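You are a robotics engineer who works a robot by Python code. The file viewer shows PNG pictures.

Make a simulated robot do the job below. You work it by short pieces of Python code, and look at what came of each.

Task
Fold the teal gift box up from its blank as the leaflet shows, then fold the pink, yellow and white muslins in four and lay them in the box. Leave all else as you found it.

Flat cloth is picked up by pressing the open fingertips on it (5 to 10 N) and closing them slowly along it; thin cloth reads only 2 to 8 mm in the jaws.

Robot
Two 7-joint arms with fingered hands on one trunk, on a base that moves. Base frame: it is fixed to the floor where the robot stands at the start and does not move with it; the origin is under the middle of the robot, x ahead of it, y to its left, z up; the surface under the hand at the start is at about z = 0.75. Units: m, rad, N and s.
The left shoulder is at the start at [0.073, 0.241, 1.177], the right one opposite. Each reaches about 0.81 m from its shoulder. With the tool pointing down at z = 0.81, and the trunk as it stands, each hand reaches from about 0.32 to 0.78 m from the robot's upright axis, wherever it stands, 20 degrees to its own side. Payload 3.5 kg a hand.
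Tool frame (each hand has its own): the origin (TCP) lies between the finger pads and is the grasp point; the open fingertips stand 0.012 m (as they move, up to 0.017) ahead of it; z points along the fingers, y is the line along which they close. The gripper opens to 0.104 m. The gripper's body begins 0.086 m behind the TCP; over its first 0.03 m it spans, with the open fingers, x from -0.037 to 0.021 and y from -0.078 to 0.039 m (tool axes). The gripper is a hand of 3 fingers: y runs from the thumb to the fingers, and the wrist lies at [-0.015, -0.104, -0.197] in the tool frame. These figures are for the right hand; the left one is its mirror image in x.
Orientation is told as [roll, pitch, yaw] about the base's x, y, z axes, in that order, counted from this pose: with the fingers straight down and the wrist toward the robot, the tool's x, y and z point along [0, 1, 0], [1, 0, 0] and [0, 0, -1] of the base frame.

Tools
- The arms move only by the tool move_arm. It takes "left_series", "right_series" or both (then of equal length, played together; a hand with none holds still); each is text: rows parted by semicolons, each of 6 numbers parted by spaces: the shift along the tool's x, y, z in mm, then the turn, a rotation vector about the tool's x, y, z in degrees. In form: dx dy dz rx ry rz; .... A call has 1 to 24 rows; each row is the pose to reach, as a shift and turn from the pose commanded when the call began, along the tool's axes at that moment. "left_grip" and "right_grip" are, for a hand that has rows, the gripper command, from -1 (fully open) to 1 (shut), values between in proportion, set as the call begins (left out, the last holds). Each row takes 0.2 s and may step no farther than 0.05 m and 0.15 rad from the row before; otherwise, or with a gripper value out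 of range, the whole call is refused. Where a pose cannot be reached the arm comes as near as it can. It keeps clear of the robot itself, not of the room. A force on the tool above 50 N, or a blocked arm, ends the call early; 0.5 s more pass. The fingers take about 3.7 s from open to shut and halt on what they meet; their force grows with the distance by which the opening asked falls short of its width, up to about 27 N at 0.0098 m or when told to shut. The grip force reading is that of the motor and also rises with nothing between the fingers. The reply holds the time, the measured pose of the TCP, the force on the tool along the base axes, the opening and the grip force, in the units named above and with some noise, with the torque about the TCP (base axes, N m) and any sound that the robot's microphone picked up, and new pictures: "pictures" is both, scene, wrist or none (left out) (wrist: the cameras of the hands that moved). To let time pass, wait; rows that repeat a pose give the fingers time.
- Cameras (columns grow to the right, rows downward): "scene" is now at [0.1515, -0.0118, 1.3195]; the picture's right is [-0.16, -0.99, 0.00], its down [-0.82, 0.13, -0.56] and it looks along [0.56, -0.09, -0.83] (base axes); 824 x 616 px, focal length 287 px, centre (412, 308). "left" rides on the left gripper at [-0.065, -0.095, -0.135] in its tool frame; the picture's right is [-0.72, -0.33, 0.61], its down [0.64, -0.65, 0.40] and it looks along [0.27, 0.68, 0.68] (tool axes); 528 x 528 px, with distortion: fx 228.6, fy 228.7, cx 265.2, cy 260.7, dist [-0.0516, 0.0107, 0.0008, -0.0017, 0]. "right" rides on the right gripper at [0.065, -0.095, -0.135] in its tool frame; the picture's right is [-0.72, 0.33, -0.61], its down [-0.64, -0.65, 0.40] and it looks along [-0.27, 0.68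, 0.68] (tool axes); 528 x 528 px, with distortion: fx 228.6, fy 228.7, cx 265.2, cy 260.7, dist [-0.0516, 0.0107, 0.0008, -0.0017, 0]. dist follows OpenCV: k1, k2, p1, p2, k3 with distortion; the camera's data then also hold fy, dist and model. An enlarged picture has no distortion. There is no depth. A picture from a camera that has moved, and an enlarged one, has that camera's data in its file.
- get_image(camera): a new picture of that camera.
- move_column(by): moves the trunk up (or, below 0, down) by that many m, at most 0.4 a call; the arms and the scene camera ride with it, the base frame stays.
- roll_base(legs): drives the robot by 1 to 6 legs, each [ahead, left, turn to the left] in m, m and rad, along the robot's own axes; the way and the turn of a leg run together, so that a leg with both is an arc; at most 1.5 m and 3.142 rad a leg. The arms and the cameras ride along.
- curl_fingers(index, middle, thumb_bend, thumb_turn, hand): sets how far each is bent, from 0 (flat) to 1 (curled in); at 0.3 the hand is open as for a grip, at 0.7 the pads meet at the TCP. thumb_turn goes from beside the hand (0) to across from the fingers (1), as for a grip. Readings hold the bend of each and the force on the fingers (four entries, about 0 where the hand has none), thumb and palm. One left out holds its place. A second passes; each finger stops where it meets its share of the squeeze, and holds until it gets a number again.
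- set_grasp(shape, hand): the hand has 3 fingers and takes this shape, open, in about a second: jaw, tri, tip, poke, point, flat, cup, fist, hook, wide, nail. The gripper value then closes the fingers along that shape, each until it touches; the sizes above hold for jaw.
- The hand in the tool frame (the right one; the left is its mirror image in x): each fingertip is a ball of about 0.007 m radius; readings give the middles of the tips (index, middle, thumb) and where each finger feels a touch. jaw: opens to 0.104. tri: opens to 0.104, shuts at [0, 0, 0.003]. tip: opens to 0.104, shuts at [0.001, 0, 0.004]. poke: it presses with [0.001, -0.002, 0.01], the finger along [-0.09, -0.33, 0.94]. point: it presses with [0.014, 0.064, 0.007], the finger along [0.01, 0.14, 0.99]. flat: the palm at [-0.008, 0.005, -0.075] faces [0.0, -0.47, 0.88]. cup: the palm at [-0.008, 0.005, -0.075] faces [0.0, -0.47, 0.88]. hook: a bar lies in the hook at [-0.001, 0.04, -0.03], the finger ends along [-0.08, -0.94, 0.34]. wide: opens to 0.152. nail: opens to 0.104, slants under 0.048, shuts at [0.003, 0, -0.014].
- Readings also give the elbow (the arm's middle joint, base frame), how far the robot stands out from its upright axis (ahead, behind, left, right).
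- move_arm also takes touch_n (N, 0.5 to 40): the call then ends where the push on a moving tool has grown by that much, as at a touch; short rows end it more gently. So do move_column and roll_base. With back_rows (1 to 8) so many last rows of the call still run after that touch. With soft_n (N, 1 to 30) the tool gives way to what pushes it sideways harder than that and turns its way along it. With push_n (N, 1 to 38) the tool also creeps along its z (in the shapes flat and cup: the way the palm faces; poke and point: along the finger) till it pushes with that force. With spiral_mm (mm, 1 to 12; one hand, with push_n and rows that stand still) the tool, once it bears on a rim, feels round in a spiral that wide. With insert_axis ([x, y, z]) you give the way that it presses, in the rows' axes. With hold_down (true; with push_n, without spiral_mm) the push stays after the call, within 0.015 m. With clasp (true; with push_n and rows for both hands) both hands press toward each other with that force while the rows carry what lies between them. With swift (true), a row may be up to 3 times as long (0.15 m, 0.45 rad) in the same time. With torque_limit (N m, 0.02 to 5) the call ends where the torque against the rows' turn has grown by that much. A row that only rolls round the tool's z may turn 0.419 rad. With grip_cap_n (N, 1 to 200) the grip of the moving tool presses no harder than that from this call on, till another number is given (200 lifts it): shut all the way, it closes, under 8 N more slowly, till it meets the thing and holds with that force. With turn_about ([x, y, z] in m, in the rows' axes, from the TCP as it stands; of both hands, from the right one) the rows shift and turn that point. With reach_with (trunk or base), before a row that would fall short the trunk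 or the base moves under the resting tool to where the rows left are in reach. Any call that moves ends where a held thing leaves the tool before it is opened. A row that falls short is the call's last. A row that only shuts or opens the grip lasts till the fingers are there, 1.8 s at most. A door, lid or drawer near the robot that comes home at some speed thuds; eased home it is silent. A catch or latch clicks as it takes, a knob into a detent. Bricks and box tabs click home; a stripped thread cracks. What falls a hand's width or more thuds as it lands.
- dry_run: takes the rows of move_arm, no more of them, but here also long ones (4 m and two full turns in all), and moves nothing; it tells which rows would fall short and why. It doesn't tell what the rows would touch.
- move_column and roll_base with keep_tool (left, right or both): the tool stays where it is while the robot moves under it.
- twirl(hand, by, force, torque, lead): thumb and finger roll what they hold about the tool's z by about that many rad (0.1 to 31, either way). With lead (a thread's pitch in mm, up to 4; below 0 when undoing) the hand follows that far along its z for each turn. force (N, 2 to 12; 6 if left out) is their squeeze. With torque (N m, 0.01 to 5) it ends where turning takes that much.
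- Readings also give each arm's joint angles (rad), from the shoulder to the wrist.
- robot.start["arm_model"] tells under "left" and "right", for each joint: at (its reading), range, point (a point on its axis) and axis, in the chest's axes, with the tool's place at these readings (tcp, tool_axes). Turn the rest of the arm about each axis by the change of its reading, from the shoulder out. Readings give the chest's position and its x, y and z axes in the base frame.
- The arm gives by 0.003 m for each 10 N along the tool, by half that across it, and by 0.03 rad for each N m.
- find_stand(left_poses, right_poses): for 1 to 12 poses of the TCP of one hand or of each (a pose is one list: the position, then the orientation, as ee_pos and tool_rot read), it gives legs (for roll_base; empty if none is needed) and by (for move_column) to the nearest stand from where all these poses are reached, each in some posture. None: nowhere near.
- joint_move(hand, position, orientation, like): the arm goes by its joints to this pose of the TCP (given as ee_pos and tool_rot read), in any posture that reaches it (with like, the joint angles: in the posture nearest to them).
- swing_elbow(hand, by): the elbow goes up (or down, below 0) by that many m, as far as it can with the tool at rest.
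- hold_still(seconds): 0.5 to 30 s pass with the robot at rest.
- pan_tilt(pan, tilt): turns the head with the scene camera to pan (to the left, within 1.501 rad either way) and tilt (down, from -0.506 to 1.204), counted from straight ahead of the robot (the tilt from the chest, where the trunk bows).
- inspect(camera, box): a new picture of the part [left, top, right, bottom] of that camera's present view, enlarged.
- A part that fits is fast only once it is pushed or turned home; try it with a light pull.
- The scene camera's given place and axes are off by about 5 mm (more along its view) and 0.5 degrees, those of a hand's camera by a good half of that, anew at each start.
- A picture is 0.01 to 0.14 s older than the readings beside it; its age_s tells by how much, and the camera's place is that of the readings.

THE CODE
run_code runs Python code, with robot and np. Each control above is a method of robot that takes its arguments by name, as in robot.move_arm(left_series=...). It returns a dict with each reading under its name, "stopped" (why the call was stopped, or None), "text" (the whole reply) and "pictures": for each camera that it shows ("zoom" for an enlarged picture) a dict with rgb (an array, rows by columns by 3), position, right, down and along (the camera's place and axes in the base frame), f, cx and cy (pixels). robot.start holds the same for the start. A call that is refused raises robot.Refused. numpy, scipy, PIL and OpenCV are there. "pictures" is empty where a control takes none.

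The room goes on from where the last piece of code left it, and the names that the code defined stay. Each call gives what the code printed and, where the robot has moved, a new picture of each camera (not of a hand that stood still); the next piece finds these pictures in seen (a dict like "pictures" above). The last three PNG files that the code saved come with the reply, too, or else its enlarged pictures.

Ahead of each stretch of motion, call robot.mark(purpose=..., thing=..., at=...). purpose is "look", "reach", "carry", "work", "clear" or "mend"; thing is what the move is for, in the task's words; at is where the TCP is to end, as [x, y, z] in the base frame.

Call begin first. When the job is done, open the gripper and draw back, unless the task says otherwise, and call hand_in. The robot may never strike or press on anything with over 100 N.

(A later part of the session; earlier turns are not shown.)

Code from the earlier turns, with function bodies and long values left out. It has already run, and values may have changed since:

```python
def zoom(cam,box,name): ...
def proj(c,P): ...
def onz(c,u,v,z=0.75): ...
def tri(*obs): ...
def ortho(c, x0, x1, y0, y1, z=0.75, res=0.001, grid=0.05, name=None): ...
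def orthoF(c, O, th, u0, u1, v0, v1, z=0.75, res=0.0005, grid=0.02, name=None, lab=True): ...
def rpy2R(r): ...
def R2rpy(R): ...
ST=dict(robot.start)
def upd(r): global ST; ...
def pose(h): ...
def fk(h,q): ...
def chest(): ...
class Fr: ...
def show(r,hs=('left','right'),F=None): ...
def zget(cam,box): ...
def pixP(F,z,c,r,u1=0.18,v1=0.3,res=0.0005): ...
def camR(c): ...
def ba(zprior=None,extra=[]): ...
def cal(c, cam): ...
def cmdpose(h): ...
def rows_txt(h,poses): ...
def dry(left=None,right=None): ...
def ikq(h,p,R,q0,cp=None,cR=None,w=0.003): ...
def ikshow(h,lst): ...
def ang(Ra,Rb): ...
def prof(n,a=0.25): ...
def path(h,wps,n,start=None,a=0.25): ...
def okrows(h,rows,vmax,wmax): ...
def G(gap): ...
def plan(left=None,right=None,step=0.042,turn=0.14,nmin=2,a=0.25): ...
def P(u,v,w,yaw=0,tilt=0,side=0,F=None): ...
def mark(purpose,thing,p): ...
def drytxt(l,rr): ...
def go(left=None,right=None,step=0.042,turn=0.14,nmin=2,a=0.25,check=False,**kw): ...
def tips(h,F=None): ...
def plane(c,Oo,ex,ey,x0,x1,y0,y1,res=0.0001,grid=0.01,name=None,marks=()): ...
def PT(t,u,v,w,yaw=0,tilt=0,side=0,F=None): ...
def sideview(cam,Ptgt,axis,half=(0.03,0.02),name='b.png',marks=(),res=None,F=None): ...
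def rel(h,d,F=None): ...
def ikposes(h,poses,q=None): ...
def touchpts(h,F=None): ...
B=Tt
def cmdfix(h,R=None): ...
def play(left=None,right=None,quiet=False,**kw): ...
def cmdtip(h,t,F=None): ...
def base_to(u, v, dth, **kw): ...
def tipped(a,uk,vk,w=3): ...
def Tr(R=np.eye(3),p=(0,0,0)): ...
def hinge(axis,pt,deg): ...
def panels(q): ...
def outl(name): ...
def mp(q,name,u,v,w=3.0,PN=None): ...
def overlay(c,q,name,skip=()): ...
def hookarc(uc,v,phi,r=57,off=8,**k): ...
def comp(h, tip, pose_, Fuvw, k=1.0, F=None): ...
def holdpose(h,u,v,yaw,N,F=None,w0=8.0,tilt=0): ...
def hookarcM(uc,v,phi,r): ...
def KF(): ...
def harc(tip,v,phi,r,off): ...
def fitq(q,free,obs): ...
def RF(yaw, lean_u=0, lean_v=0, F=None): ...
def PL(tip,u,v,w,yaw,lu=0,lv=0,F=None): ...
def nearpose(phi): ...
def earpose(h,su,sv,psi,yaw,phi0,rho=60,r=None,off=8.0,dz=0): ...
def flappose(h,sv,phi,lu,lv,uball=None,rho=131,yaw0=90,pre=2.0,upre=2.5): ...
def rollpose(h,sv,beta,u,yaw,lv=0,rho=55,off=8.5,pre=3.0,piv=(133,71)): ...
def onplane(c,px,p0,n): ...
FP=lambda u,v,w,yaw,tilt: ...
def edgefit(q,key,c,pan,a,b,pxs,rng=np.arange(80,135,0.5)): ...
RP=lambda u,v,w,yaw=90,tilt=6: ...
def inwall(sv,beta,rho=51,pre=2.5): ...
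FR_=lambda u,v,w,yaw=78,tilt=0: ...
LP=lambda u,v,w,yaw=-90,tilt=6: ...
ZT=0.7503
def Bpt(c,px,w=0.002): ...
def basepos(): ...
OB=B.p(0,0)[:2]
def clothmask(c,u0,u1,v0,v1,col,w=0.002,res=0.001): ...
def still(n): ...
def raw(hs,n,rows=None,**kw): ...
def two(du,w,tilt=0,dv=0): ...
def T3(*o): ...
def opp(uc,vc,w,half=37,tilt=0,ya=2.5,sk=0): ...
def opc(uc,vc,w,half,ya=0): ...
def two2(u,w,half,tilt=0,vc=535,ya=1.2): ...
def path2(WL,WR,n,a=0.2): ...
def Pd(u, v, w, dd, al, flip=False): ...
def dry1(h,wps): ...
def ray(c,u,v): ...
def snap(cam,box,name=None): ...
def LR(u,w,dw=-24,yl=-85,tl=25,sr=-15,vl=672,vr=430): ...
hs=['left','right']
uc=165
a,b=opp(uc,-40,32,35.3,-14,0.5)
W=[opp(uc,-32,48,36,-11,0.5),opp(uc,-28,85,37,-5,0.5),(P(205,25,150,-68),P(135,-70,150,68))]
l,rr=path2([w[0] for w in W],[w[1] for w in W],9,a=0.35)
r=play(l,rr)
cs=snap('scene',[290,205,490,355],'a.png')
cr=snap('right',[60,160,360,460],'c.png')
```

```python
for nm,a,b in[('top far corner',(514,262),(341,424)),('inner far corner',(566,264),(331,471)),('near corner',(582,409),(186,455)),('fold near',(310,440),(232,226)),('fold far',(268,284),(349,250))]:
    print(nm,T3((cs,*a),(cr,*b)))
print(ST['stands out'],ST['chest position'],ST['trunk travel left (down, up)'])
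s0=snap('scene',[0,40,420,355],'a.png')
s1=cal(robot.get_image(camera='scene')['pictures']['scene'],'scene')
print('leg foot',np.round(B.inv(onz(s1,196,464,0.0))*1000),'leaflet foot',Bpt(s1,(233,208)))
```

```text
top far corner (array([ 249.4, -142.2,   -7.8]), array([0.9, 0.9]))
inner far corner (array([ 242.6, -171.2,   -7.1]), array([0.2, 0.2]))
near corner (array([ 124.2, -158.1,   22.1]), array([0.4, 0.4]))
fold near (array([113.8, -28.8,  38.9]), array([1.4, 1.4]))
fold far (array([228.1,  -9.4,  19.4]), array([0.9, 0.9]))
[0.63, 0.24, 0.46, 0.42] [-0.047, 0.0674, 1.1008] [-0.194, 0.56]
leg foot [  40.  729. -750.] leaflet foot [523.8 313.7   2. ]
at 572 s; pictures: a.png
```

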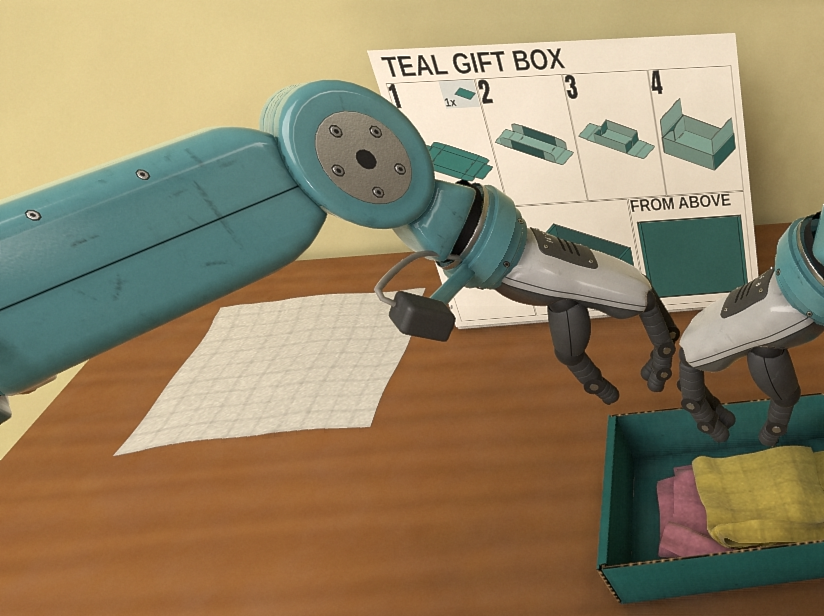

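```python
mark('reach','white muslin',P(484,400,12,0))
bp=basepos();r=base_to(-250-bp[0],520-bp[1],0);show(r);print(basepos())
for h in hs: cmdfix(h,pose(h)[1])
c=snap('scene',[260,120,500,300],'b.png')
orthoF(c,OB,B.th,0.30,0.68,0.32,0.71,z=ZT+0.002,res=0.0005,name='a.png');
```

```text
t 576.1 stopped: None
  left uvw [337.4 627.6 149.7] yaw/tilt/side [-68.1  -0.1  -0.2] F(uvw) [ 0.   0.2 -0.4] gap 0.0245 gf 0.0 ff [0.1, 0.0, 0.1, 0.0, 0.0, 0.0] elb [0.669, 0.868, 1.085]
  right uvw [267.7 531.7 150.1] yaw/tilt/side [68.3  0.1 -0.1] F(uvw) [0.4 0.4 0.3] gap 0.0248 gf 0.1 ff [0.0, 0.0, 0.1, 0.0, 0.0, 0.1] elb [0.445, 0.156, 1.141]
[-249.7261  524.3558]
at 576 s; pictures: scene, right, left, b.png, a.png
```

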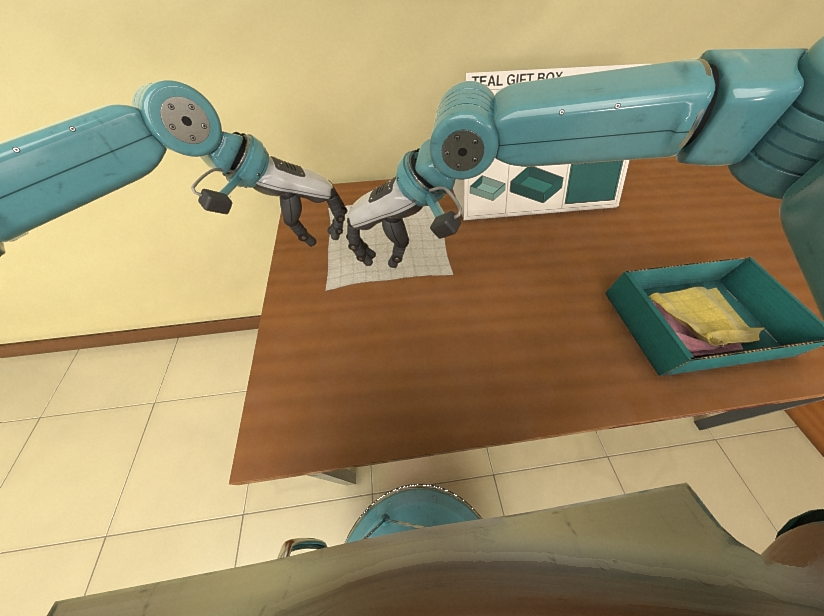

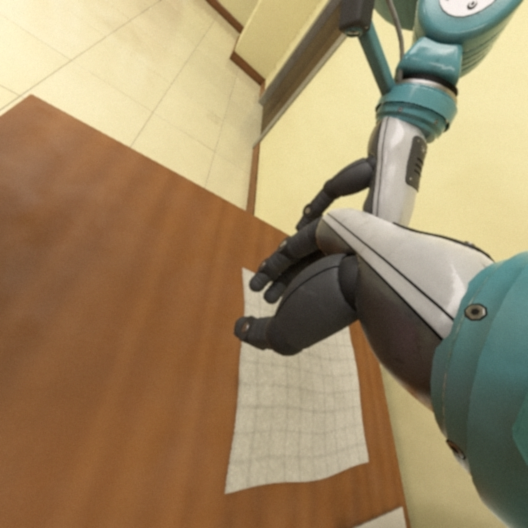

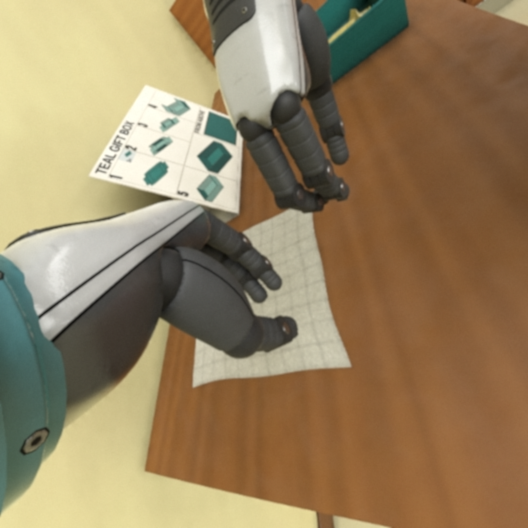

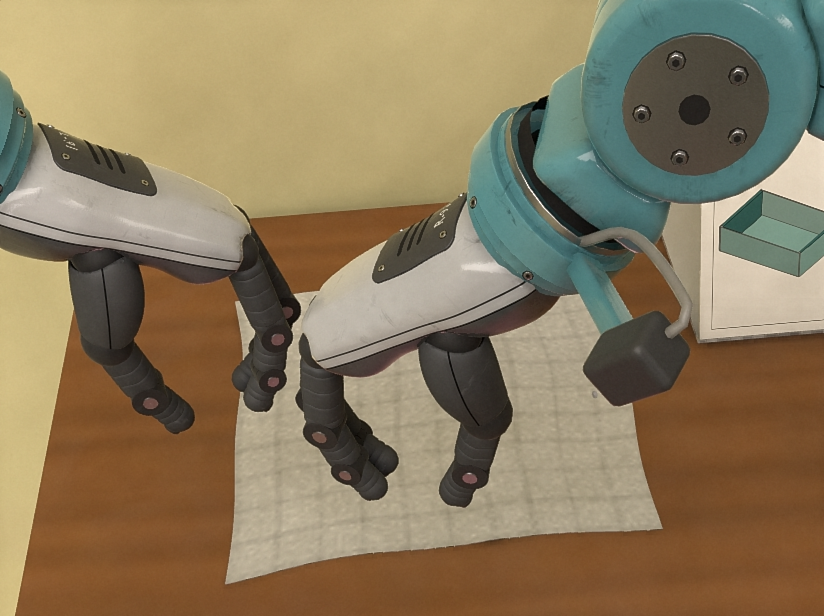

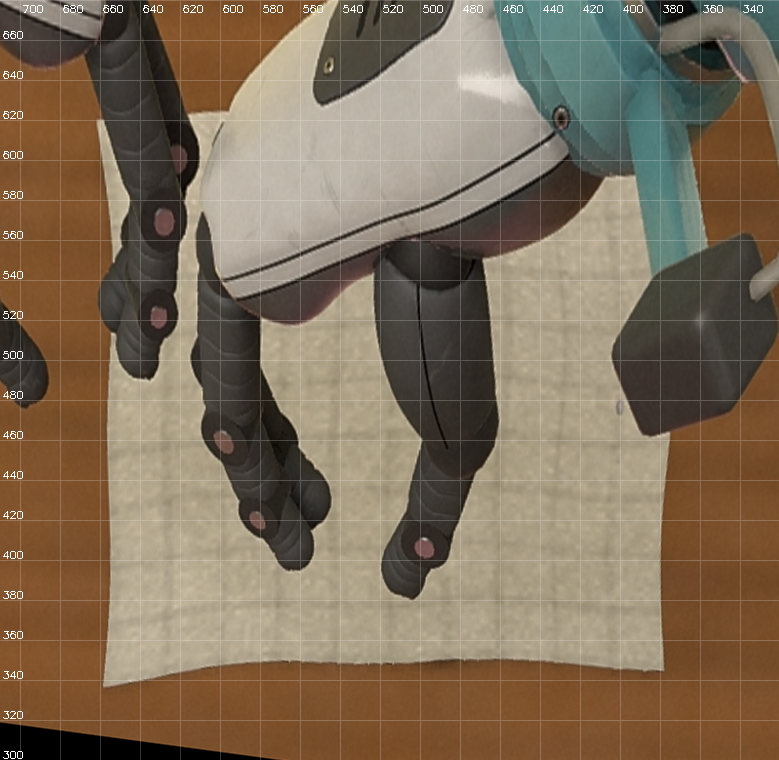

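```python
cl=snap('left',[170,200,380,410]);cr=snap('right',[190,290,410,510])
orthoF(cl,OB,B.th,0.30,0.68,0.32,0.71,z=ZT+0.002,res=0.0005,name='a.png');orthoF(cr,OB,B.th,0.30,0.68,0.32,0.71,z=ZT+0.002,res=0.0005,name='b.png');
```

```text
at 576 s; pictures: a.png, b.png
```

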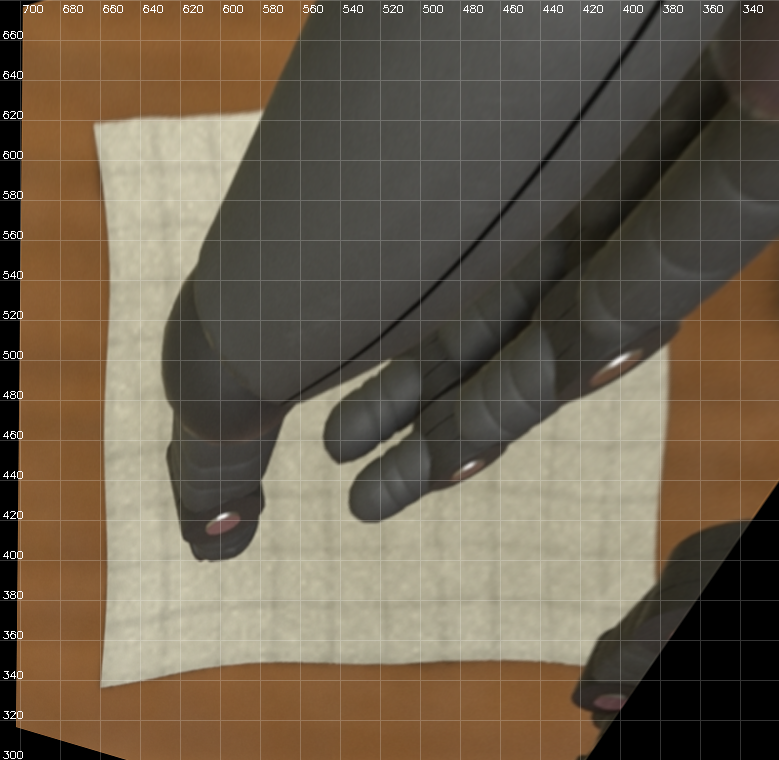

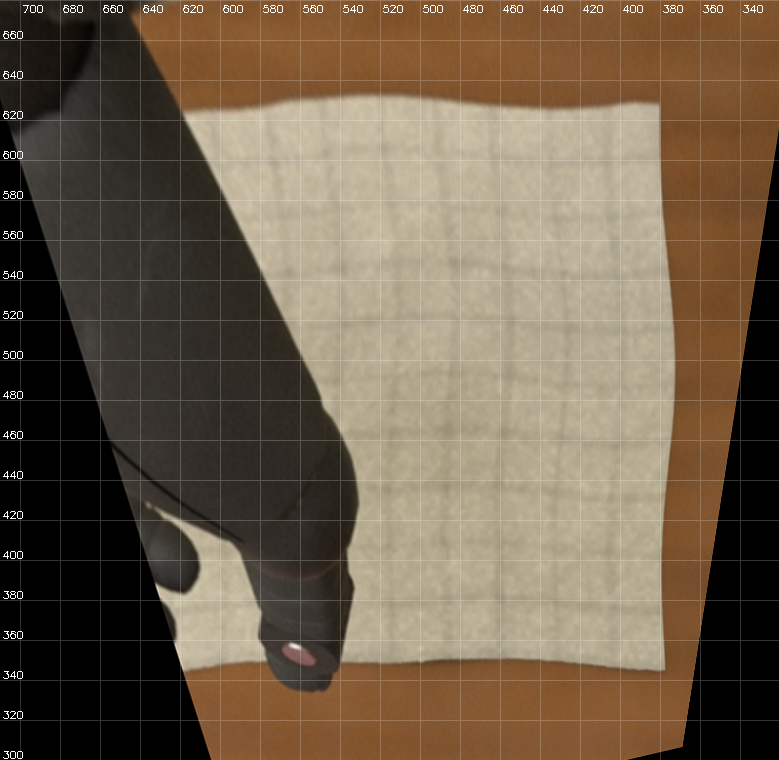

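```python
gL=(482,630);gR=(487,402);yaw=1
pl,pr=two(0,24)
WL=[P(410,640,125,-40),P(470,632,65,-8),pl];WR=[P(350,450,125,42),P(465,406,65,9),pr]
l,rr=path2(WL,WR,14,a=0.3)
print(okrows('left',l,.05,.15),okrows('right',rr,.05,.15),drytxt(l,rr)[:300])
a,b=two(0,9);print(drytxt(l+[a],rr+[b])[:200])
assert 'every row is in reach' in drytxt(l+[a],rr+[b])
r=play(l,rr,left_grip=G(0.05),right_grip=G(0.05))
print(tips('left').round(),tips('right').round(),[np.round(B.inv(np.array(ST[h+'_elbow']))*1000) for h in hs])
cs=snap('scene',[280,150,500,315],'a.png')
```

```text
True True every row is in reach
left fingertips at the last pose, as now bent (base frame): [[0.941, 0.458, 0.77], [0.946, 0.474, 0.77], [0.906, 0.476, 0.771]]
right fingertips at the last pose, as now bent (base frame): [[0.873, 0.253, 0.77], [0.868, 0.237, 0.77], [0.835, 0.26, 0.771]]
every row is in reach
left fingertips at the last pose, as now bent (base frame): [[0.941, 0.458, 0.755], [0.946, 0.474, 0.755], [0.906, 0.476, 0.756]]
right fingertips at the last pose, as now bent (
t 579.3 stopped: None
  left uvw [482.7 629.7  23.5] yaw/tilt/side [ 0.9 -0.2 -0.1] F(uvw) [0.5 0.1 0. ] gap 0.0487 gf 0.0 ff [0.0, 0.0, 0.0, 0.0, 0.1, 0.0] elb [0.656, 0.725, 1.038]
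  right uvw [486.7 401.9  24. ] yaw/tilt/side [ 1.  -0.3  0.1] F(uvw) [0.2 0.2 0.7] gap 0.0499 gf 0.1 ff [0.1, 0.1, 0.0, 0.0, 0.0, 0.0] elb [0.4901, 0.22, 1.061]
  > left joints allow a turn about the tool's z of: [0.524, -0.524]
  > right joints allow a turn about the tool's z of: [0.698, -0.349]
[[515. 625.  20.]
 [515. 640.  19.]
 [449. 629.  21.]] [[518. 408.  20.]
 [518. 392.  20.]
 [454. 401.  20.]] [array([144., 781., 288.]), array([155., 250., 311.])]
at 579 s; pictures: scene, right, left, a.png
```

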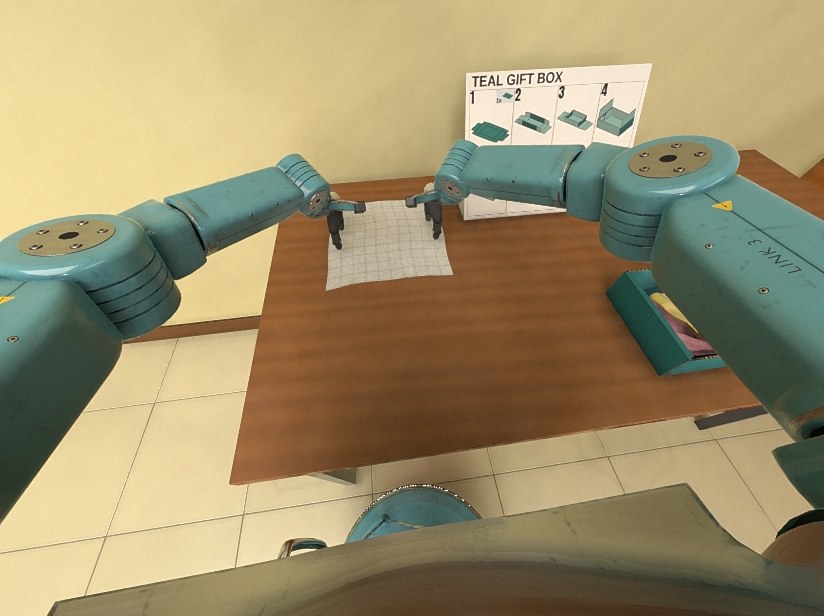

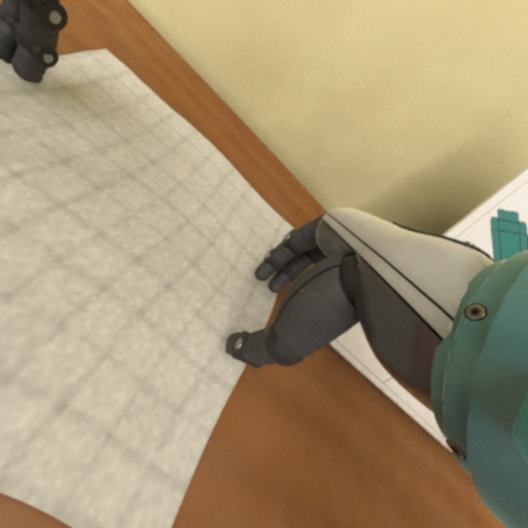

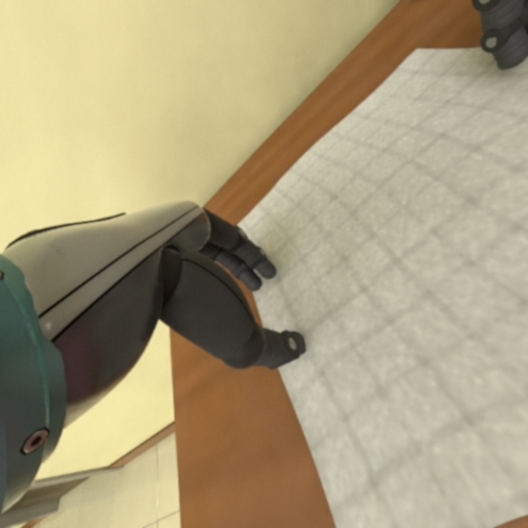

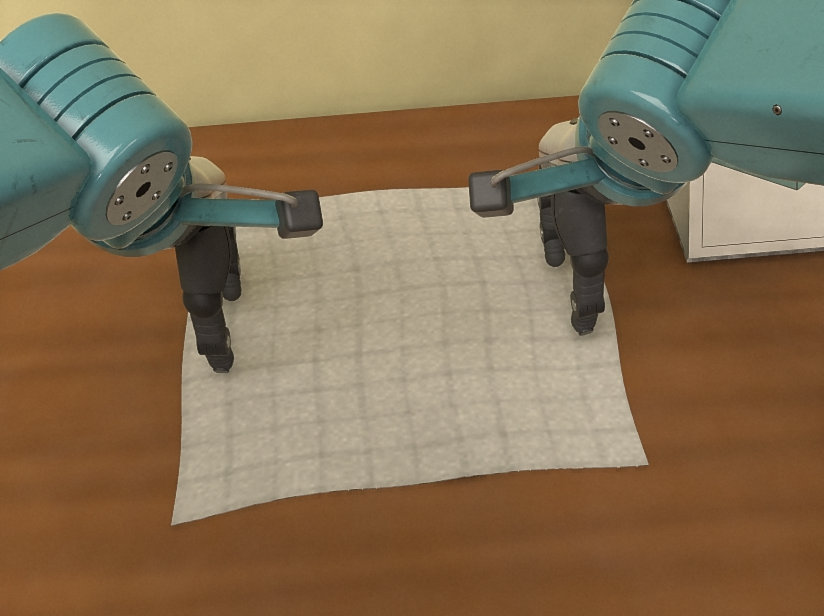

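```python
mark('work','white muslin',two2(250,20,113,18,516,0)[1])
r=raw(hs,5,rows='0 0 4 0 0 0;0 0 8 0 0 0;0 0 10 0 0 0;0 0 10 0 0 0;0 0 10 0 0 0',push_n=7)
r=raw(hs,2,push_n=7,left_grip=1,right_grip=1,grip_cap_n=7)
print(tips('left').round(),tips('right').round())
cs=snap('scene',[280,150,500,315],'a.png');cl=snap('left',[220,160,460,400],'b.png');cr=snap('right',[68,160,308,400],'c.png')
```

```text
t 580.8 stopped: None
  left uvw [482.7 630.1  12.2] yaw/tilt/side [ 0.9  0.2 -0.1] F(uvw) [1.3 0.7 8.6] gap 0.0496 gf 0.0 ff [0.0, 0.0, 0.1, 0.0, 0.3, 0.1] elb [0.653, 0.72, 1.03]
  right uvw [487.  401.6  12. ] yaw/tilt/side [1.  0.1 0.1] F(uvw) [-0.2  0.  10.2] gap 0.0502 gf 0.0 ff [0.1, 0.0, 0.0, 0.0, 0.0, 0.0] elb [0.49, 0.225, 1.051]
  > left_mean force: [0.82, 0.36, 9.07]
  > left_touch: [-, -, [-0.004, -0.036, 0.0118]]
  > right_mean force: [0.04, 0.06, 9.48]
  > left joints allow a turn about the tool's z of: [0.349, -0.349]
  > right joints allow a turn about the tool's z of: [0.698, -0.349]
t 583.8 stopped: None
  left uvw [483.  629.6  12.8] yaw/tilt/side [ 0.8  0.2 -0.2] F(uvw) [ 1.3 -0.7  6.7] gap 0.0 gf 7.0 ff [0.1, 0.1, 0.1, 0.0, 0.0, 0.1] elb [0.6531, 0.721, 1.0311]
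  right uvw [486.4 402.4  12.2] yaw/tilt/side [ 1.  -0.   0.2] F(uvw) [-1.7  0.9  6.9] gap 0.0 gf 7.1 ff [0.0, 0.0, 0.0, 0.0, 0.1, 0.0] elb [0.49, 0.224, 1.052]
  > left_mean force: [0.65, -1.07, 6.72]
  > right_mean force: [-1.37, 1.42, 6.99]
  > left joints allow a turn about the tool's z of: [0.349, -0.349]
  > right joints allow a turn about the tool's z of: [0.698, -0.349]
[[485. 623.   9.]
 [483. 641.   9.]
 [472. 629.   9.]] [[488. 409.   8.]
 [490. 391.   9.]
 [474. 402.   9.]]
at 584 s; pictures: scene, right, left, a.png, b.png, c.png
```

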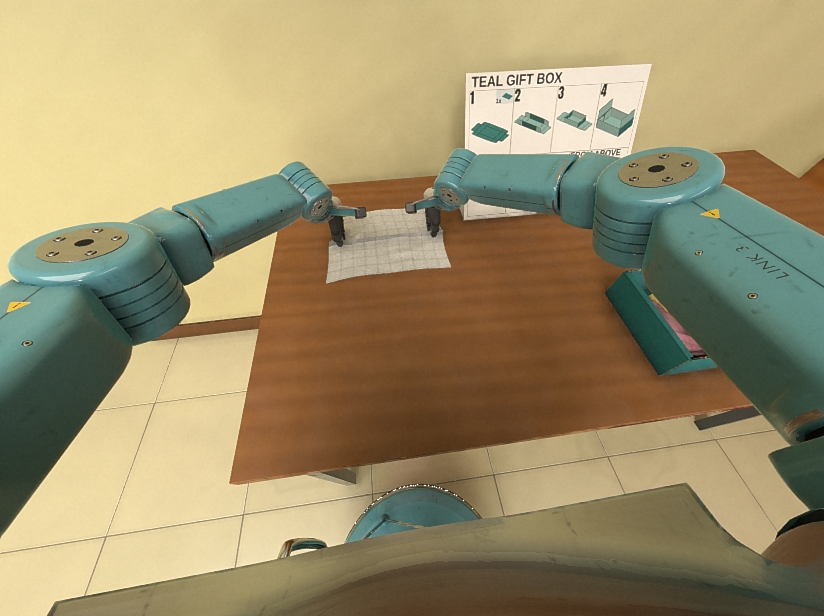

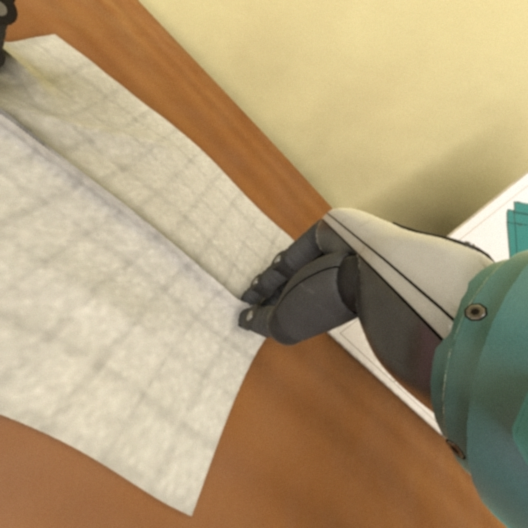

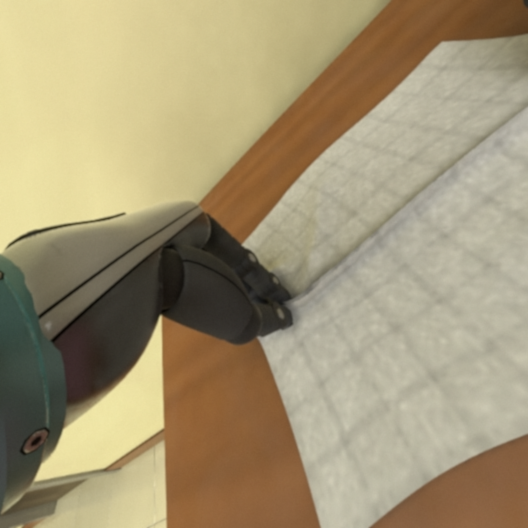

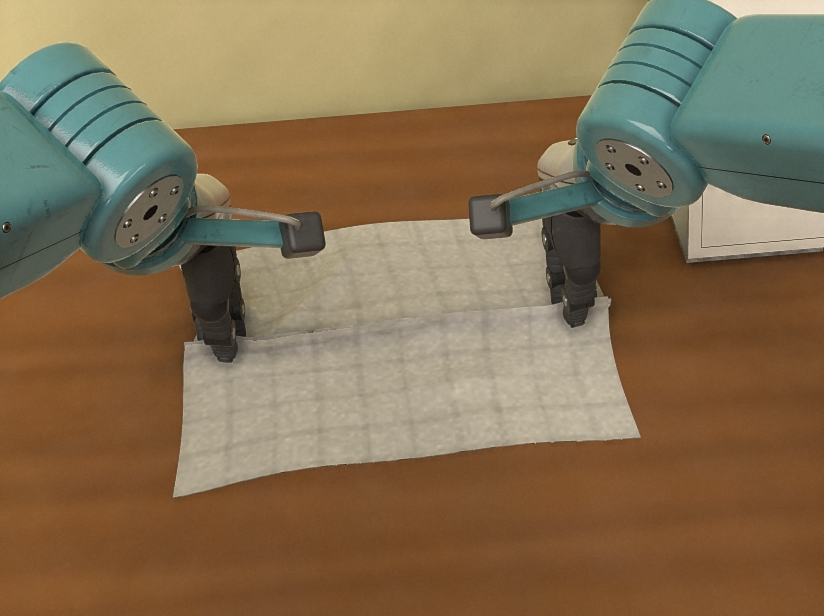

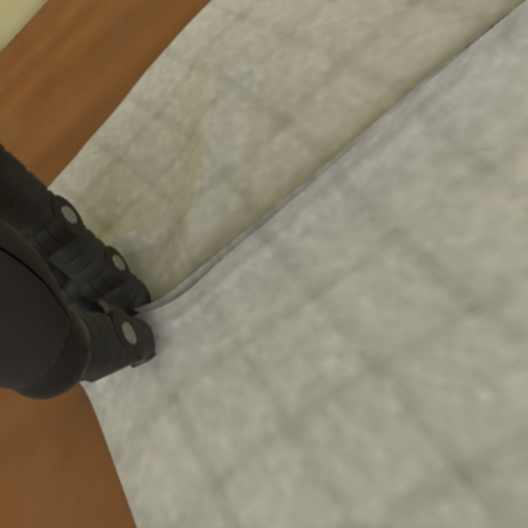

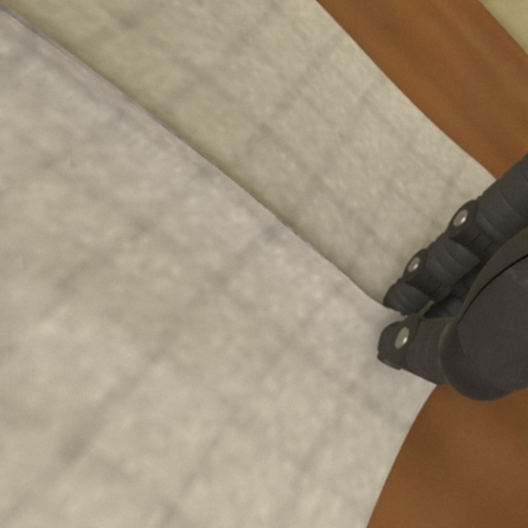

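```python
for h in hs: cmdfix(h,pose(h)[1])
W=[two2(484,35,113.2,0,516,1),two2(472,95,112.8,0,516,0.5),two2(440,142,112.5,2,516,0)]
l,rr=path2([w[0] for w in W],[w[1] for w in W],9,a=0.35)
print(okrows('left',l,.05,.15),okrows('right',rr,.05,.15),drytxt(l,rr)[:200])
assert 'every row is in reach' in drytxt(l,rr)
r=play(l,rr)
cs=snap('scene',[260,130,500,310],'a.png');cl=snap('left',[220,120,528,428],'b.png');cr=snap('right',[0,120,308,428],'c.png')
```

```text
True True every row is in reach
left fingertips at the last pose, as now bent (base frame): [[0.884, 0.476, 0.888], [0.889, 0.492, 0.888], [0.874, 0.486, 0.889]]
right fingertips at the last pose, as now bent (
t 586.1 stopped: None
  left uvw [440.3 629.1 142.1] yaw/tilt/side [0.4 1.7 0.3] F(uvw) [ 0.   0.2 -1. ] gap 0.0 gf 7.2 ff [0.0, 0.0, 0.0, 0.1, 0.0, 0.0] elb [0.673, 0.788, 1.105]
  right uvw [439.5 403.4 142.4] yaw/tilt/side [-0.   1.9 -0.1] F(uvw) [0.5 0.4 0. ] gap 0.0 gf 7.6 ff [0.0, 0.0, 0.0, 0.1, 0.0, 0.0] elb [0.455, 0.168, 1.139]
  > left joints allow a turn about the tool's z of: [1.222, -1.047]
  > right joints allow a turn about the tool's z of: [1.222, -1.396]
at 587 s; pictures: scene, right, left, a.png, b.png, c.png
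```

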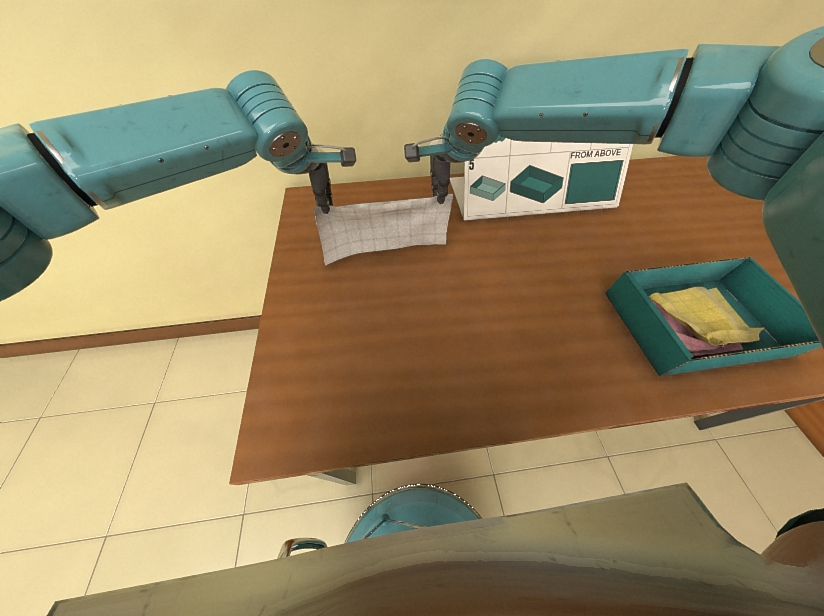

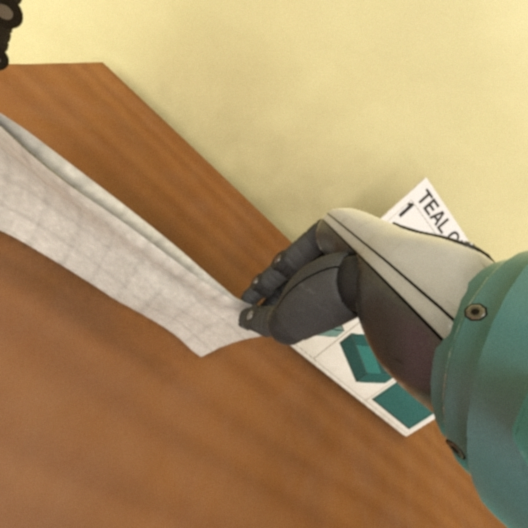

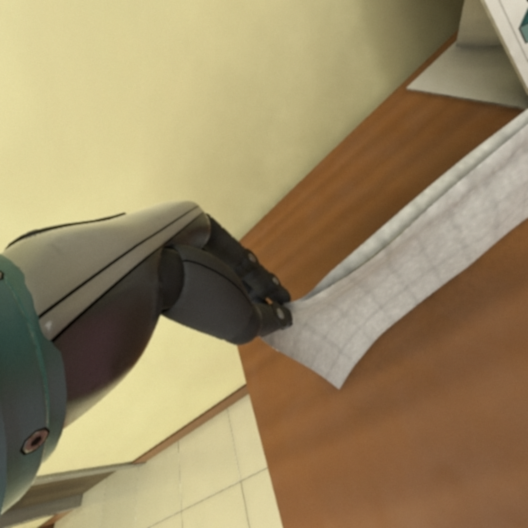

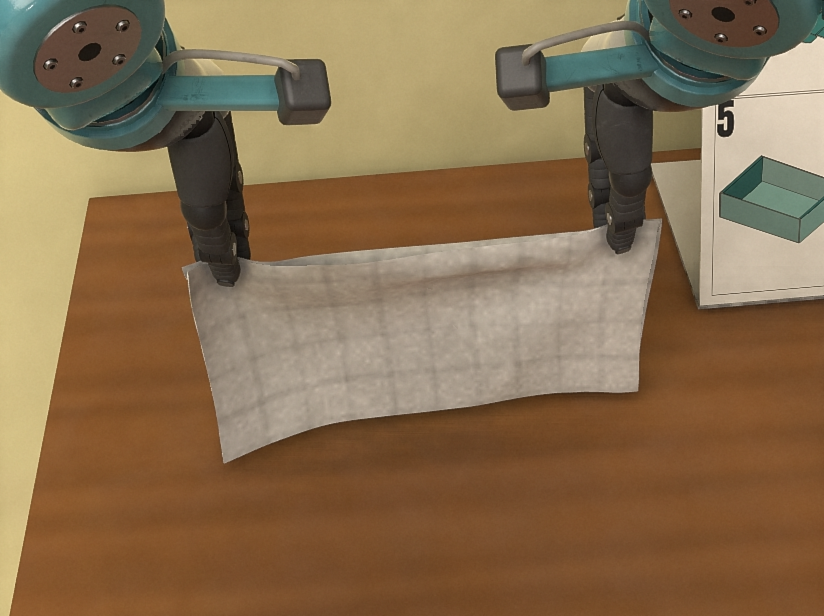

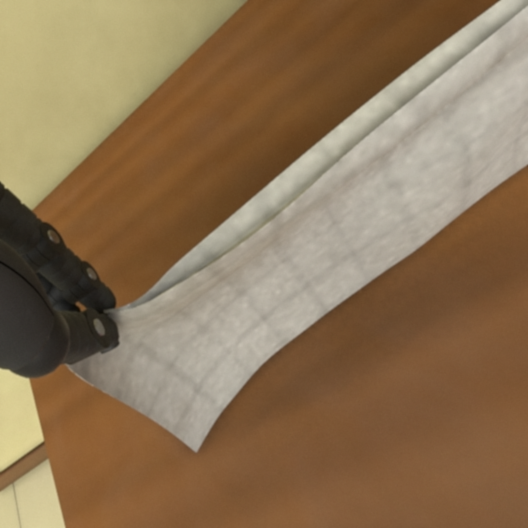

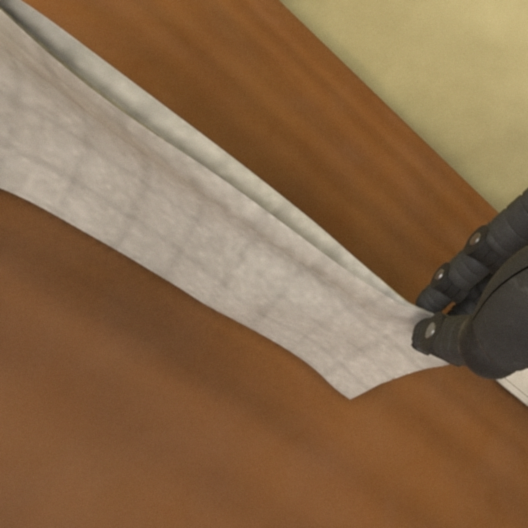

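```python
W=[two2(u,w,113,t,516,0) for u,w,t in[(412,122,3),(376,102,7),(332,77,11),(287,46,16),(252,20,20)]]
l,rr=path2([w[0] for w in W],[w[1] for w in W],12,a=0.3)
print(okrows('left',l,.05,.15),okrows('right',rr,.05,.15),drytxt(l,rr)[:100])
assert 'every row is in reach' in drytxt(l,rr)
r=play(l,rr)
cs=snap('scene',[260,220,500,400],'a.png')
```

```text
True True every row is in reach
left fingertips at the last pose, as now bent (base frame): [[0.708, 0.538, 0.
t 589.8 stopped: None
  left uvw [251.9 628.4  20.1] yaw/tilt/side [ 0.3 19.6  0.2] F(uvw) [ 1.5  0.4 -1.2] gap 0.0 gf 7.5 ff [0.0, 0.0, 0.0, 0.0, 0.0, 0.0] elb [0.66, 0.856, 1.013]
  right uvw [251.1 403.3  19.8] yaw/tilt/side [ 0.1 19.7 -0.2] F(uvw) [-0.   0.3  0.8] gap 0.0 gf 7.3 ff [0.0, 0.0, 0.0, 0.0, 0.0, 0.0] elb [0.42, 0.132, 1.05]
  > left joints allow a turn about the tool's z of: [1.571, -1.222]
  > right joints allow a turn about the tool's z of: [1.222, -1.396]
at 590 s; pictures: scene, right, left, a.png
```

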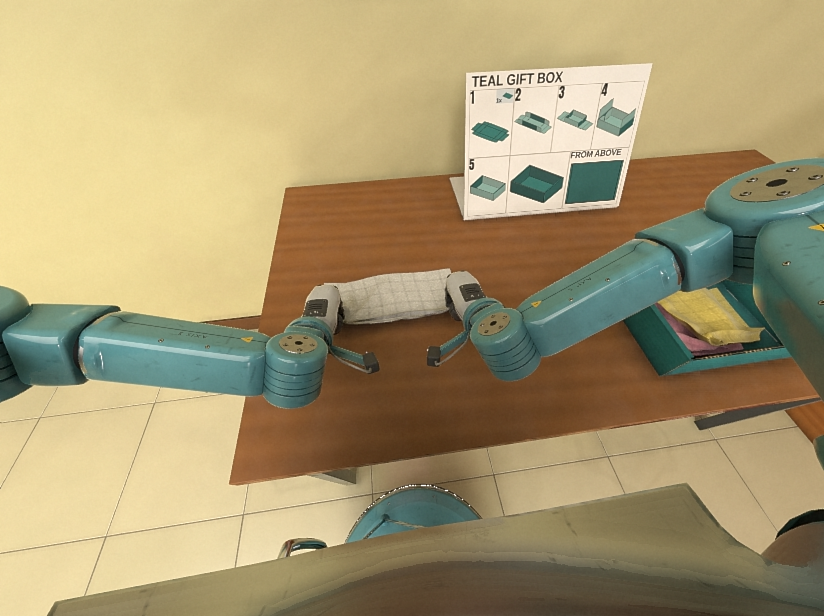

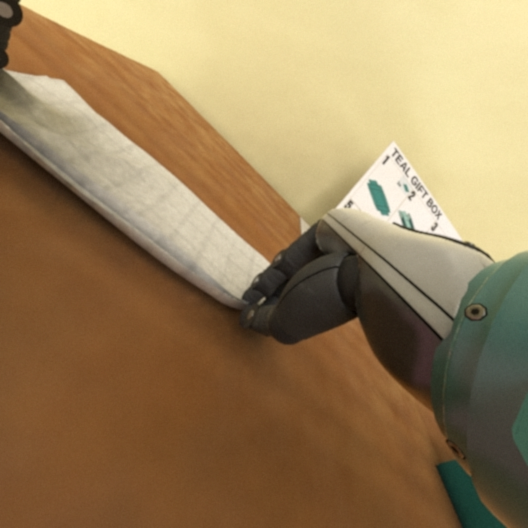

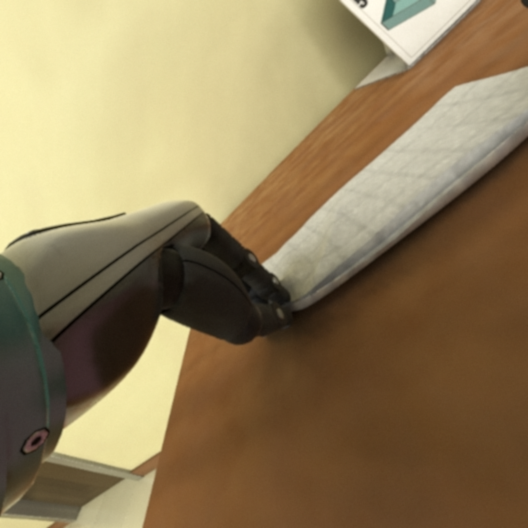

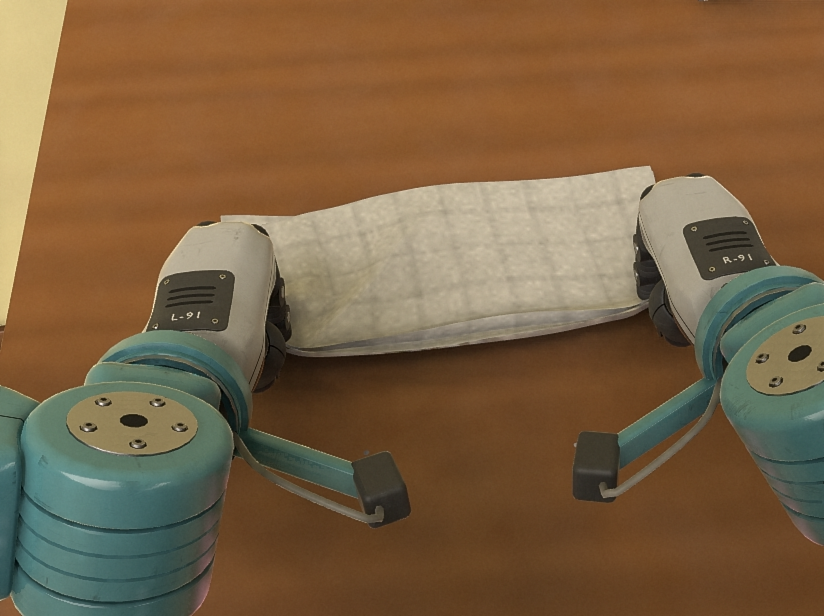

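```python
r=raw(hs,4,left_grip=G(0.026),right_grip=G(0.026))
a,b=two2(240,38,113,18,516,0)
WL=[a,P(255,628,75,-10,10),P(315,618,100,-45,3)];WR=[b,P(242,405,75,10,10),P(260,413,100,45,3)]
mark('clear','white muslin',WR[-1])
l,rr=path2(WL,WR,10,a=0.3)
print(okrows('left',l,.05,.15),okrows('right',rr,.05,.15),drytxt(l,rr)[:100])
assert 'every row is in reach' in drytxt(l,rr)
r=play(l,rr,left_grip=G(0.05),right_grip=G(0.05))
cs=snap('scene',[295,230,495,380],'b.png');orthoF(cs,OB,B.th,0.19,0.41,0.35,0.68,z=ZT+0.005,res=0.0004,name='a.png')
cl=snap('left',[260,120,480,430],'c.png')
```

```text
t 591.5 stopped: None
  left uvw [252.  628.7  20.5] yaw/tilt/side [ 0.3 19.5  0.3] F(uvw) [ 1.2  0.5 -1.3] gap 0.0251 gf 0.0 ff [0.0, 0.0, 0.0, 0.1, 0.1, 0.0] elb [0.66, 0.856, 1.014]
  right uvw [251.3 403.3  20.1] yaw/tilt/side [ 0.1 19.7 -0.3] F(uvw) [0.1 0.  0.8] gap 0.026 gf 0.1 ff [0.0, 0.0, 0.1, 0.1, 0.0, 0.0] elb [0.42, 0.132, 1.051]
  > left_mean force: [1.17, 0.02, -1.06]
  > right_mean force: [0.03, 0.28, 0.72]
  > left joints allow a turn about the tool's z of: [1.571, -1.222]
  > right joints allow a turn about the tool's z of: [1.222, -1.396]
True True every row is in reach
left fingertips at the last pose, as now bent (base frame): [[0.767, 0.493, 0.
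t 594.6 stopped: None
  left uvw [315.2 618.2  98.5] yaw/tilt/side [-44.6   2.8  -0.1] F(uvw) [ 0.7  0.5 -1. ] gap 0.0487 gf 0.0 ff [0.0, 0.0, 0.1, 0.0, 0.0, 0.0] elb [0.665, 0.882, 1.129]
  right uvw [260.4 413.2 100.4] yaw/tilt/side [44.8  3.  -0.3] F(uvw) [0.4 0.8 0.3] gap 0.0493 gf 0.1 ff [0.1, 0.0, 0.0, 0.0, 0.1, 0.0] elb [0.366, 0.097, 1.158]
  > left joints allow a turn about the tool's z of: [0.0, -3.316]
  > right joints allow a turn about the tool's z of: [2.443, -0.175]
at 595 s; pictures: scene, right, left, b.png, a.png, c.png
```

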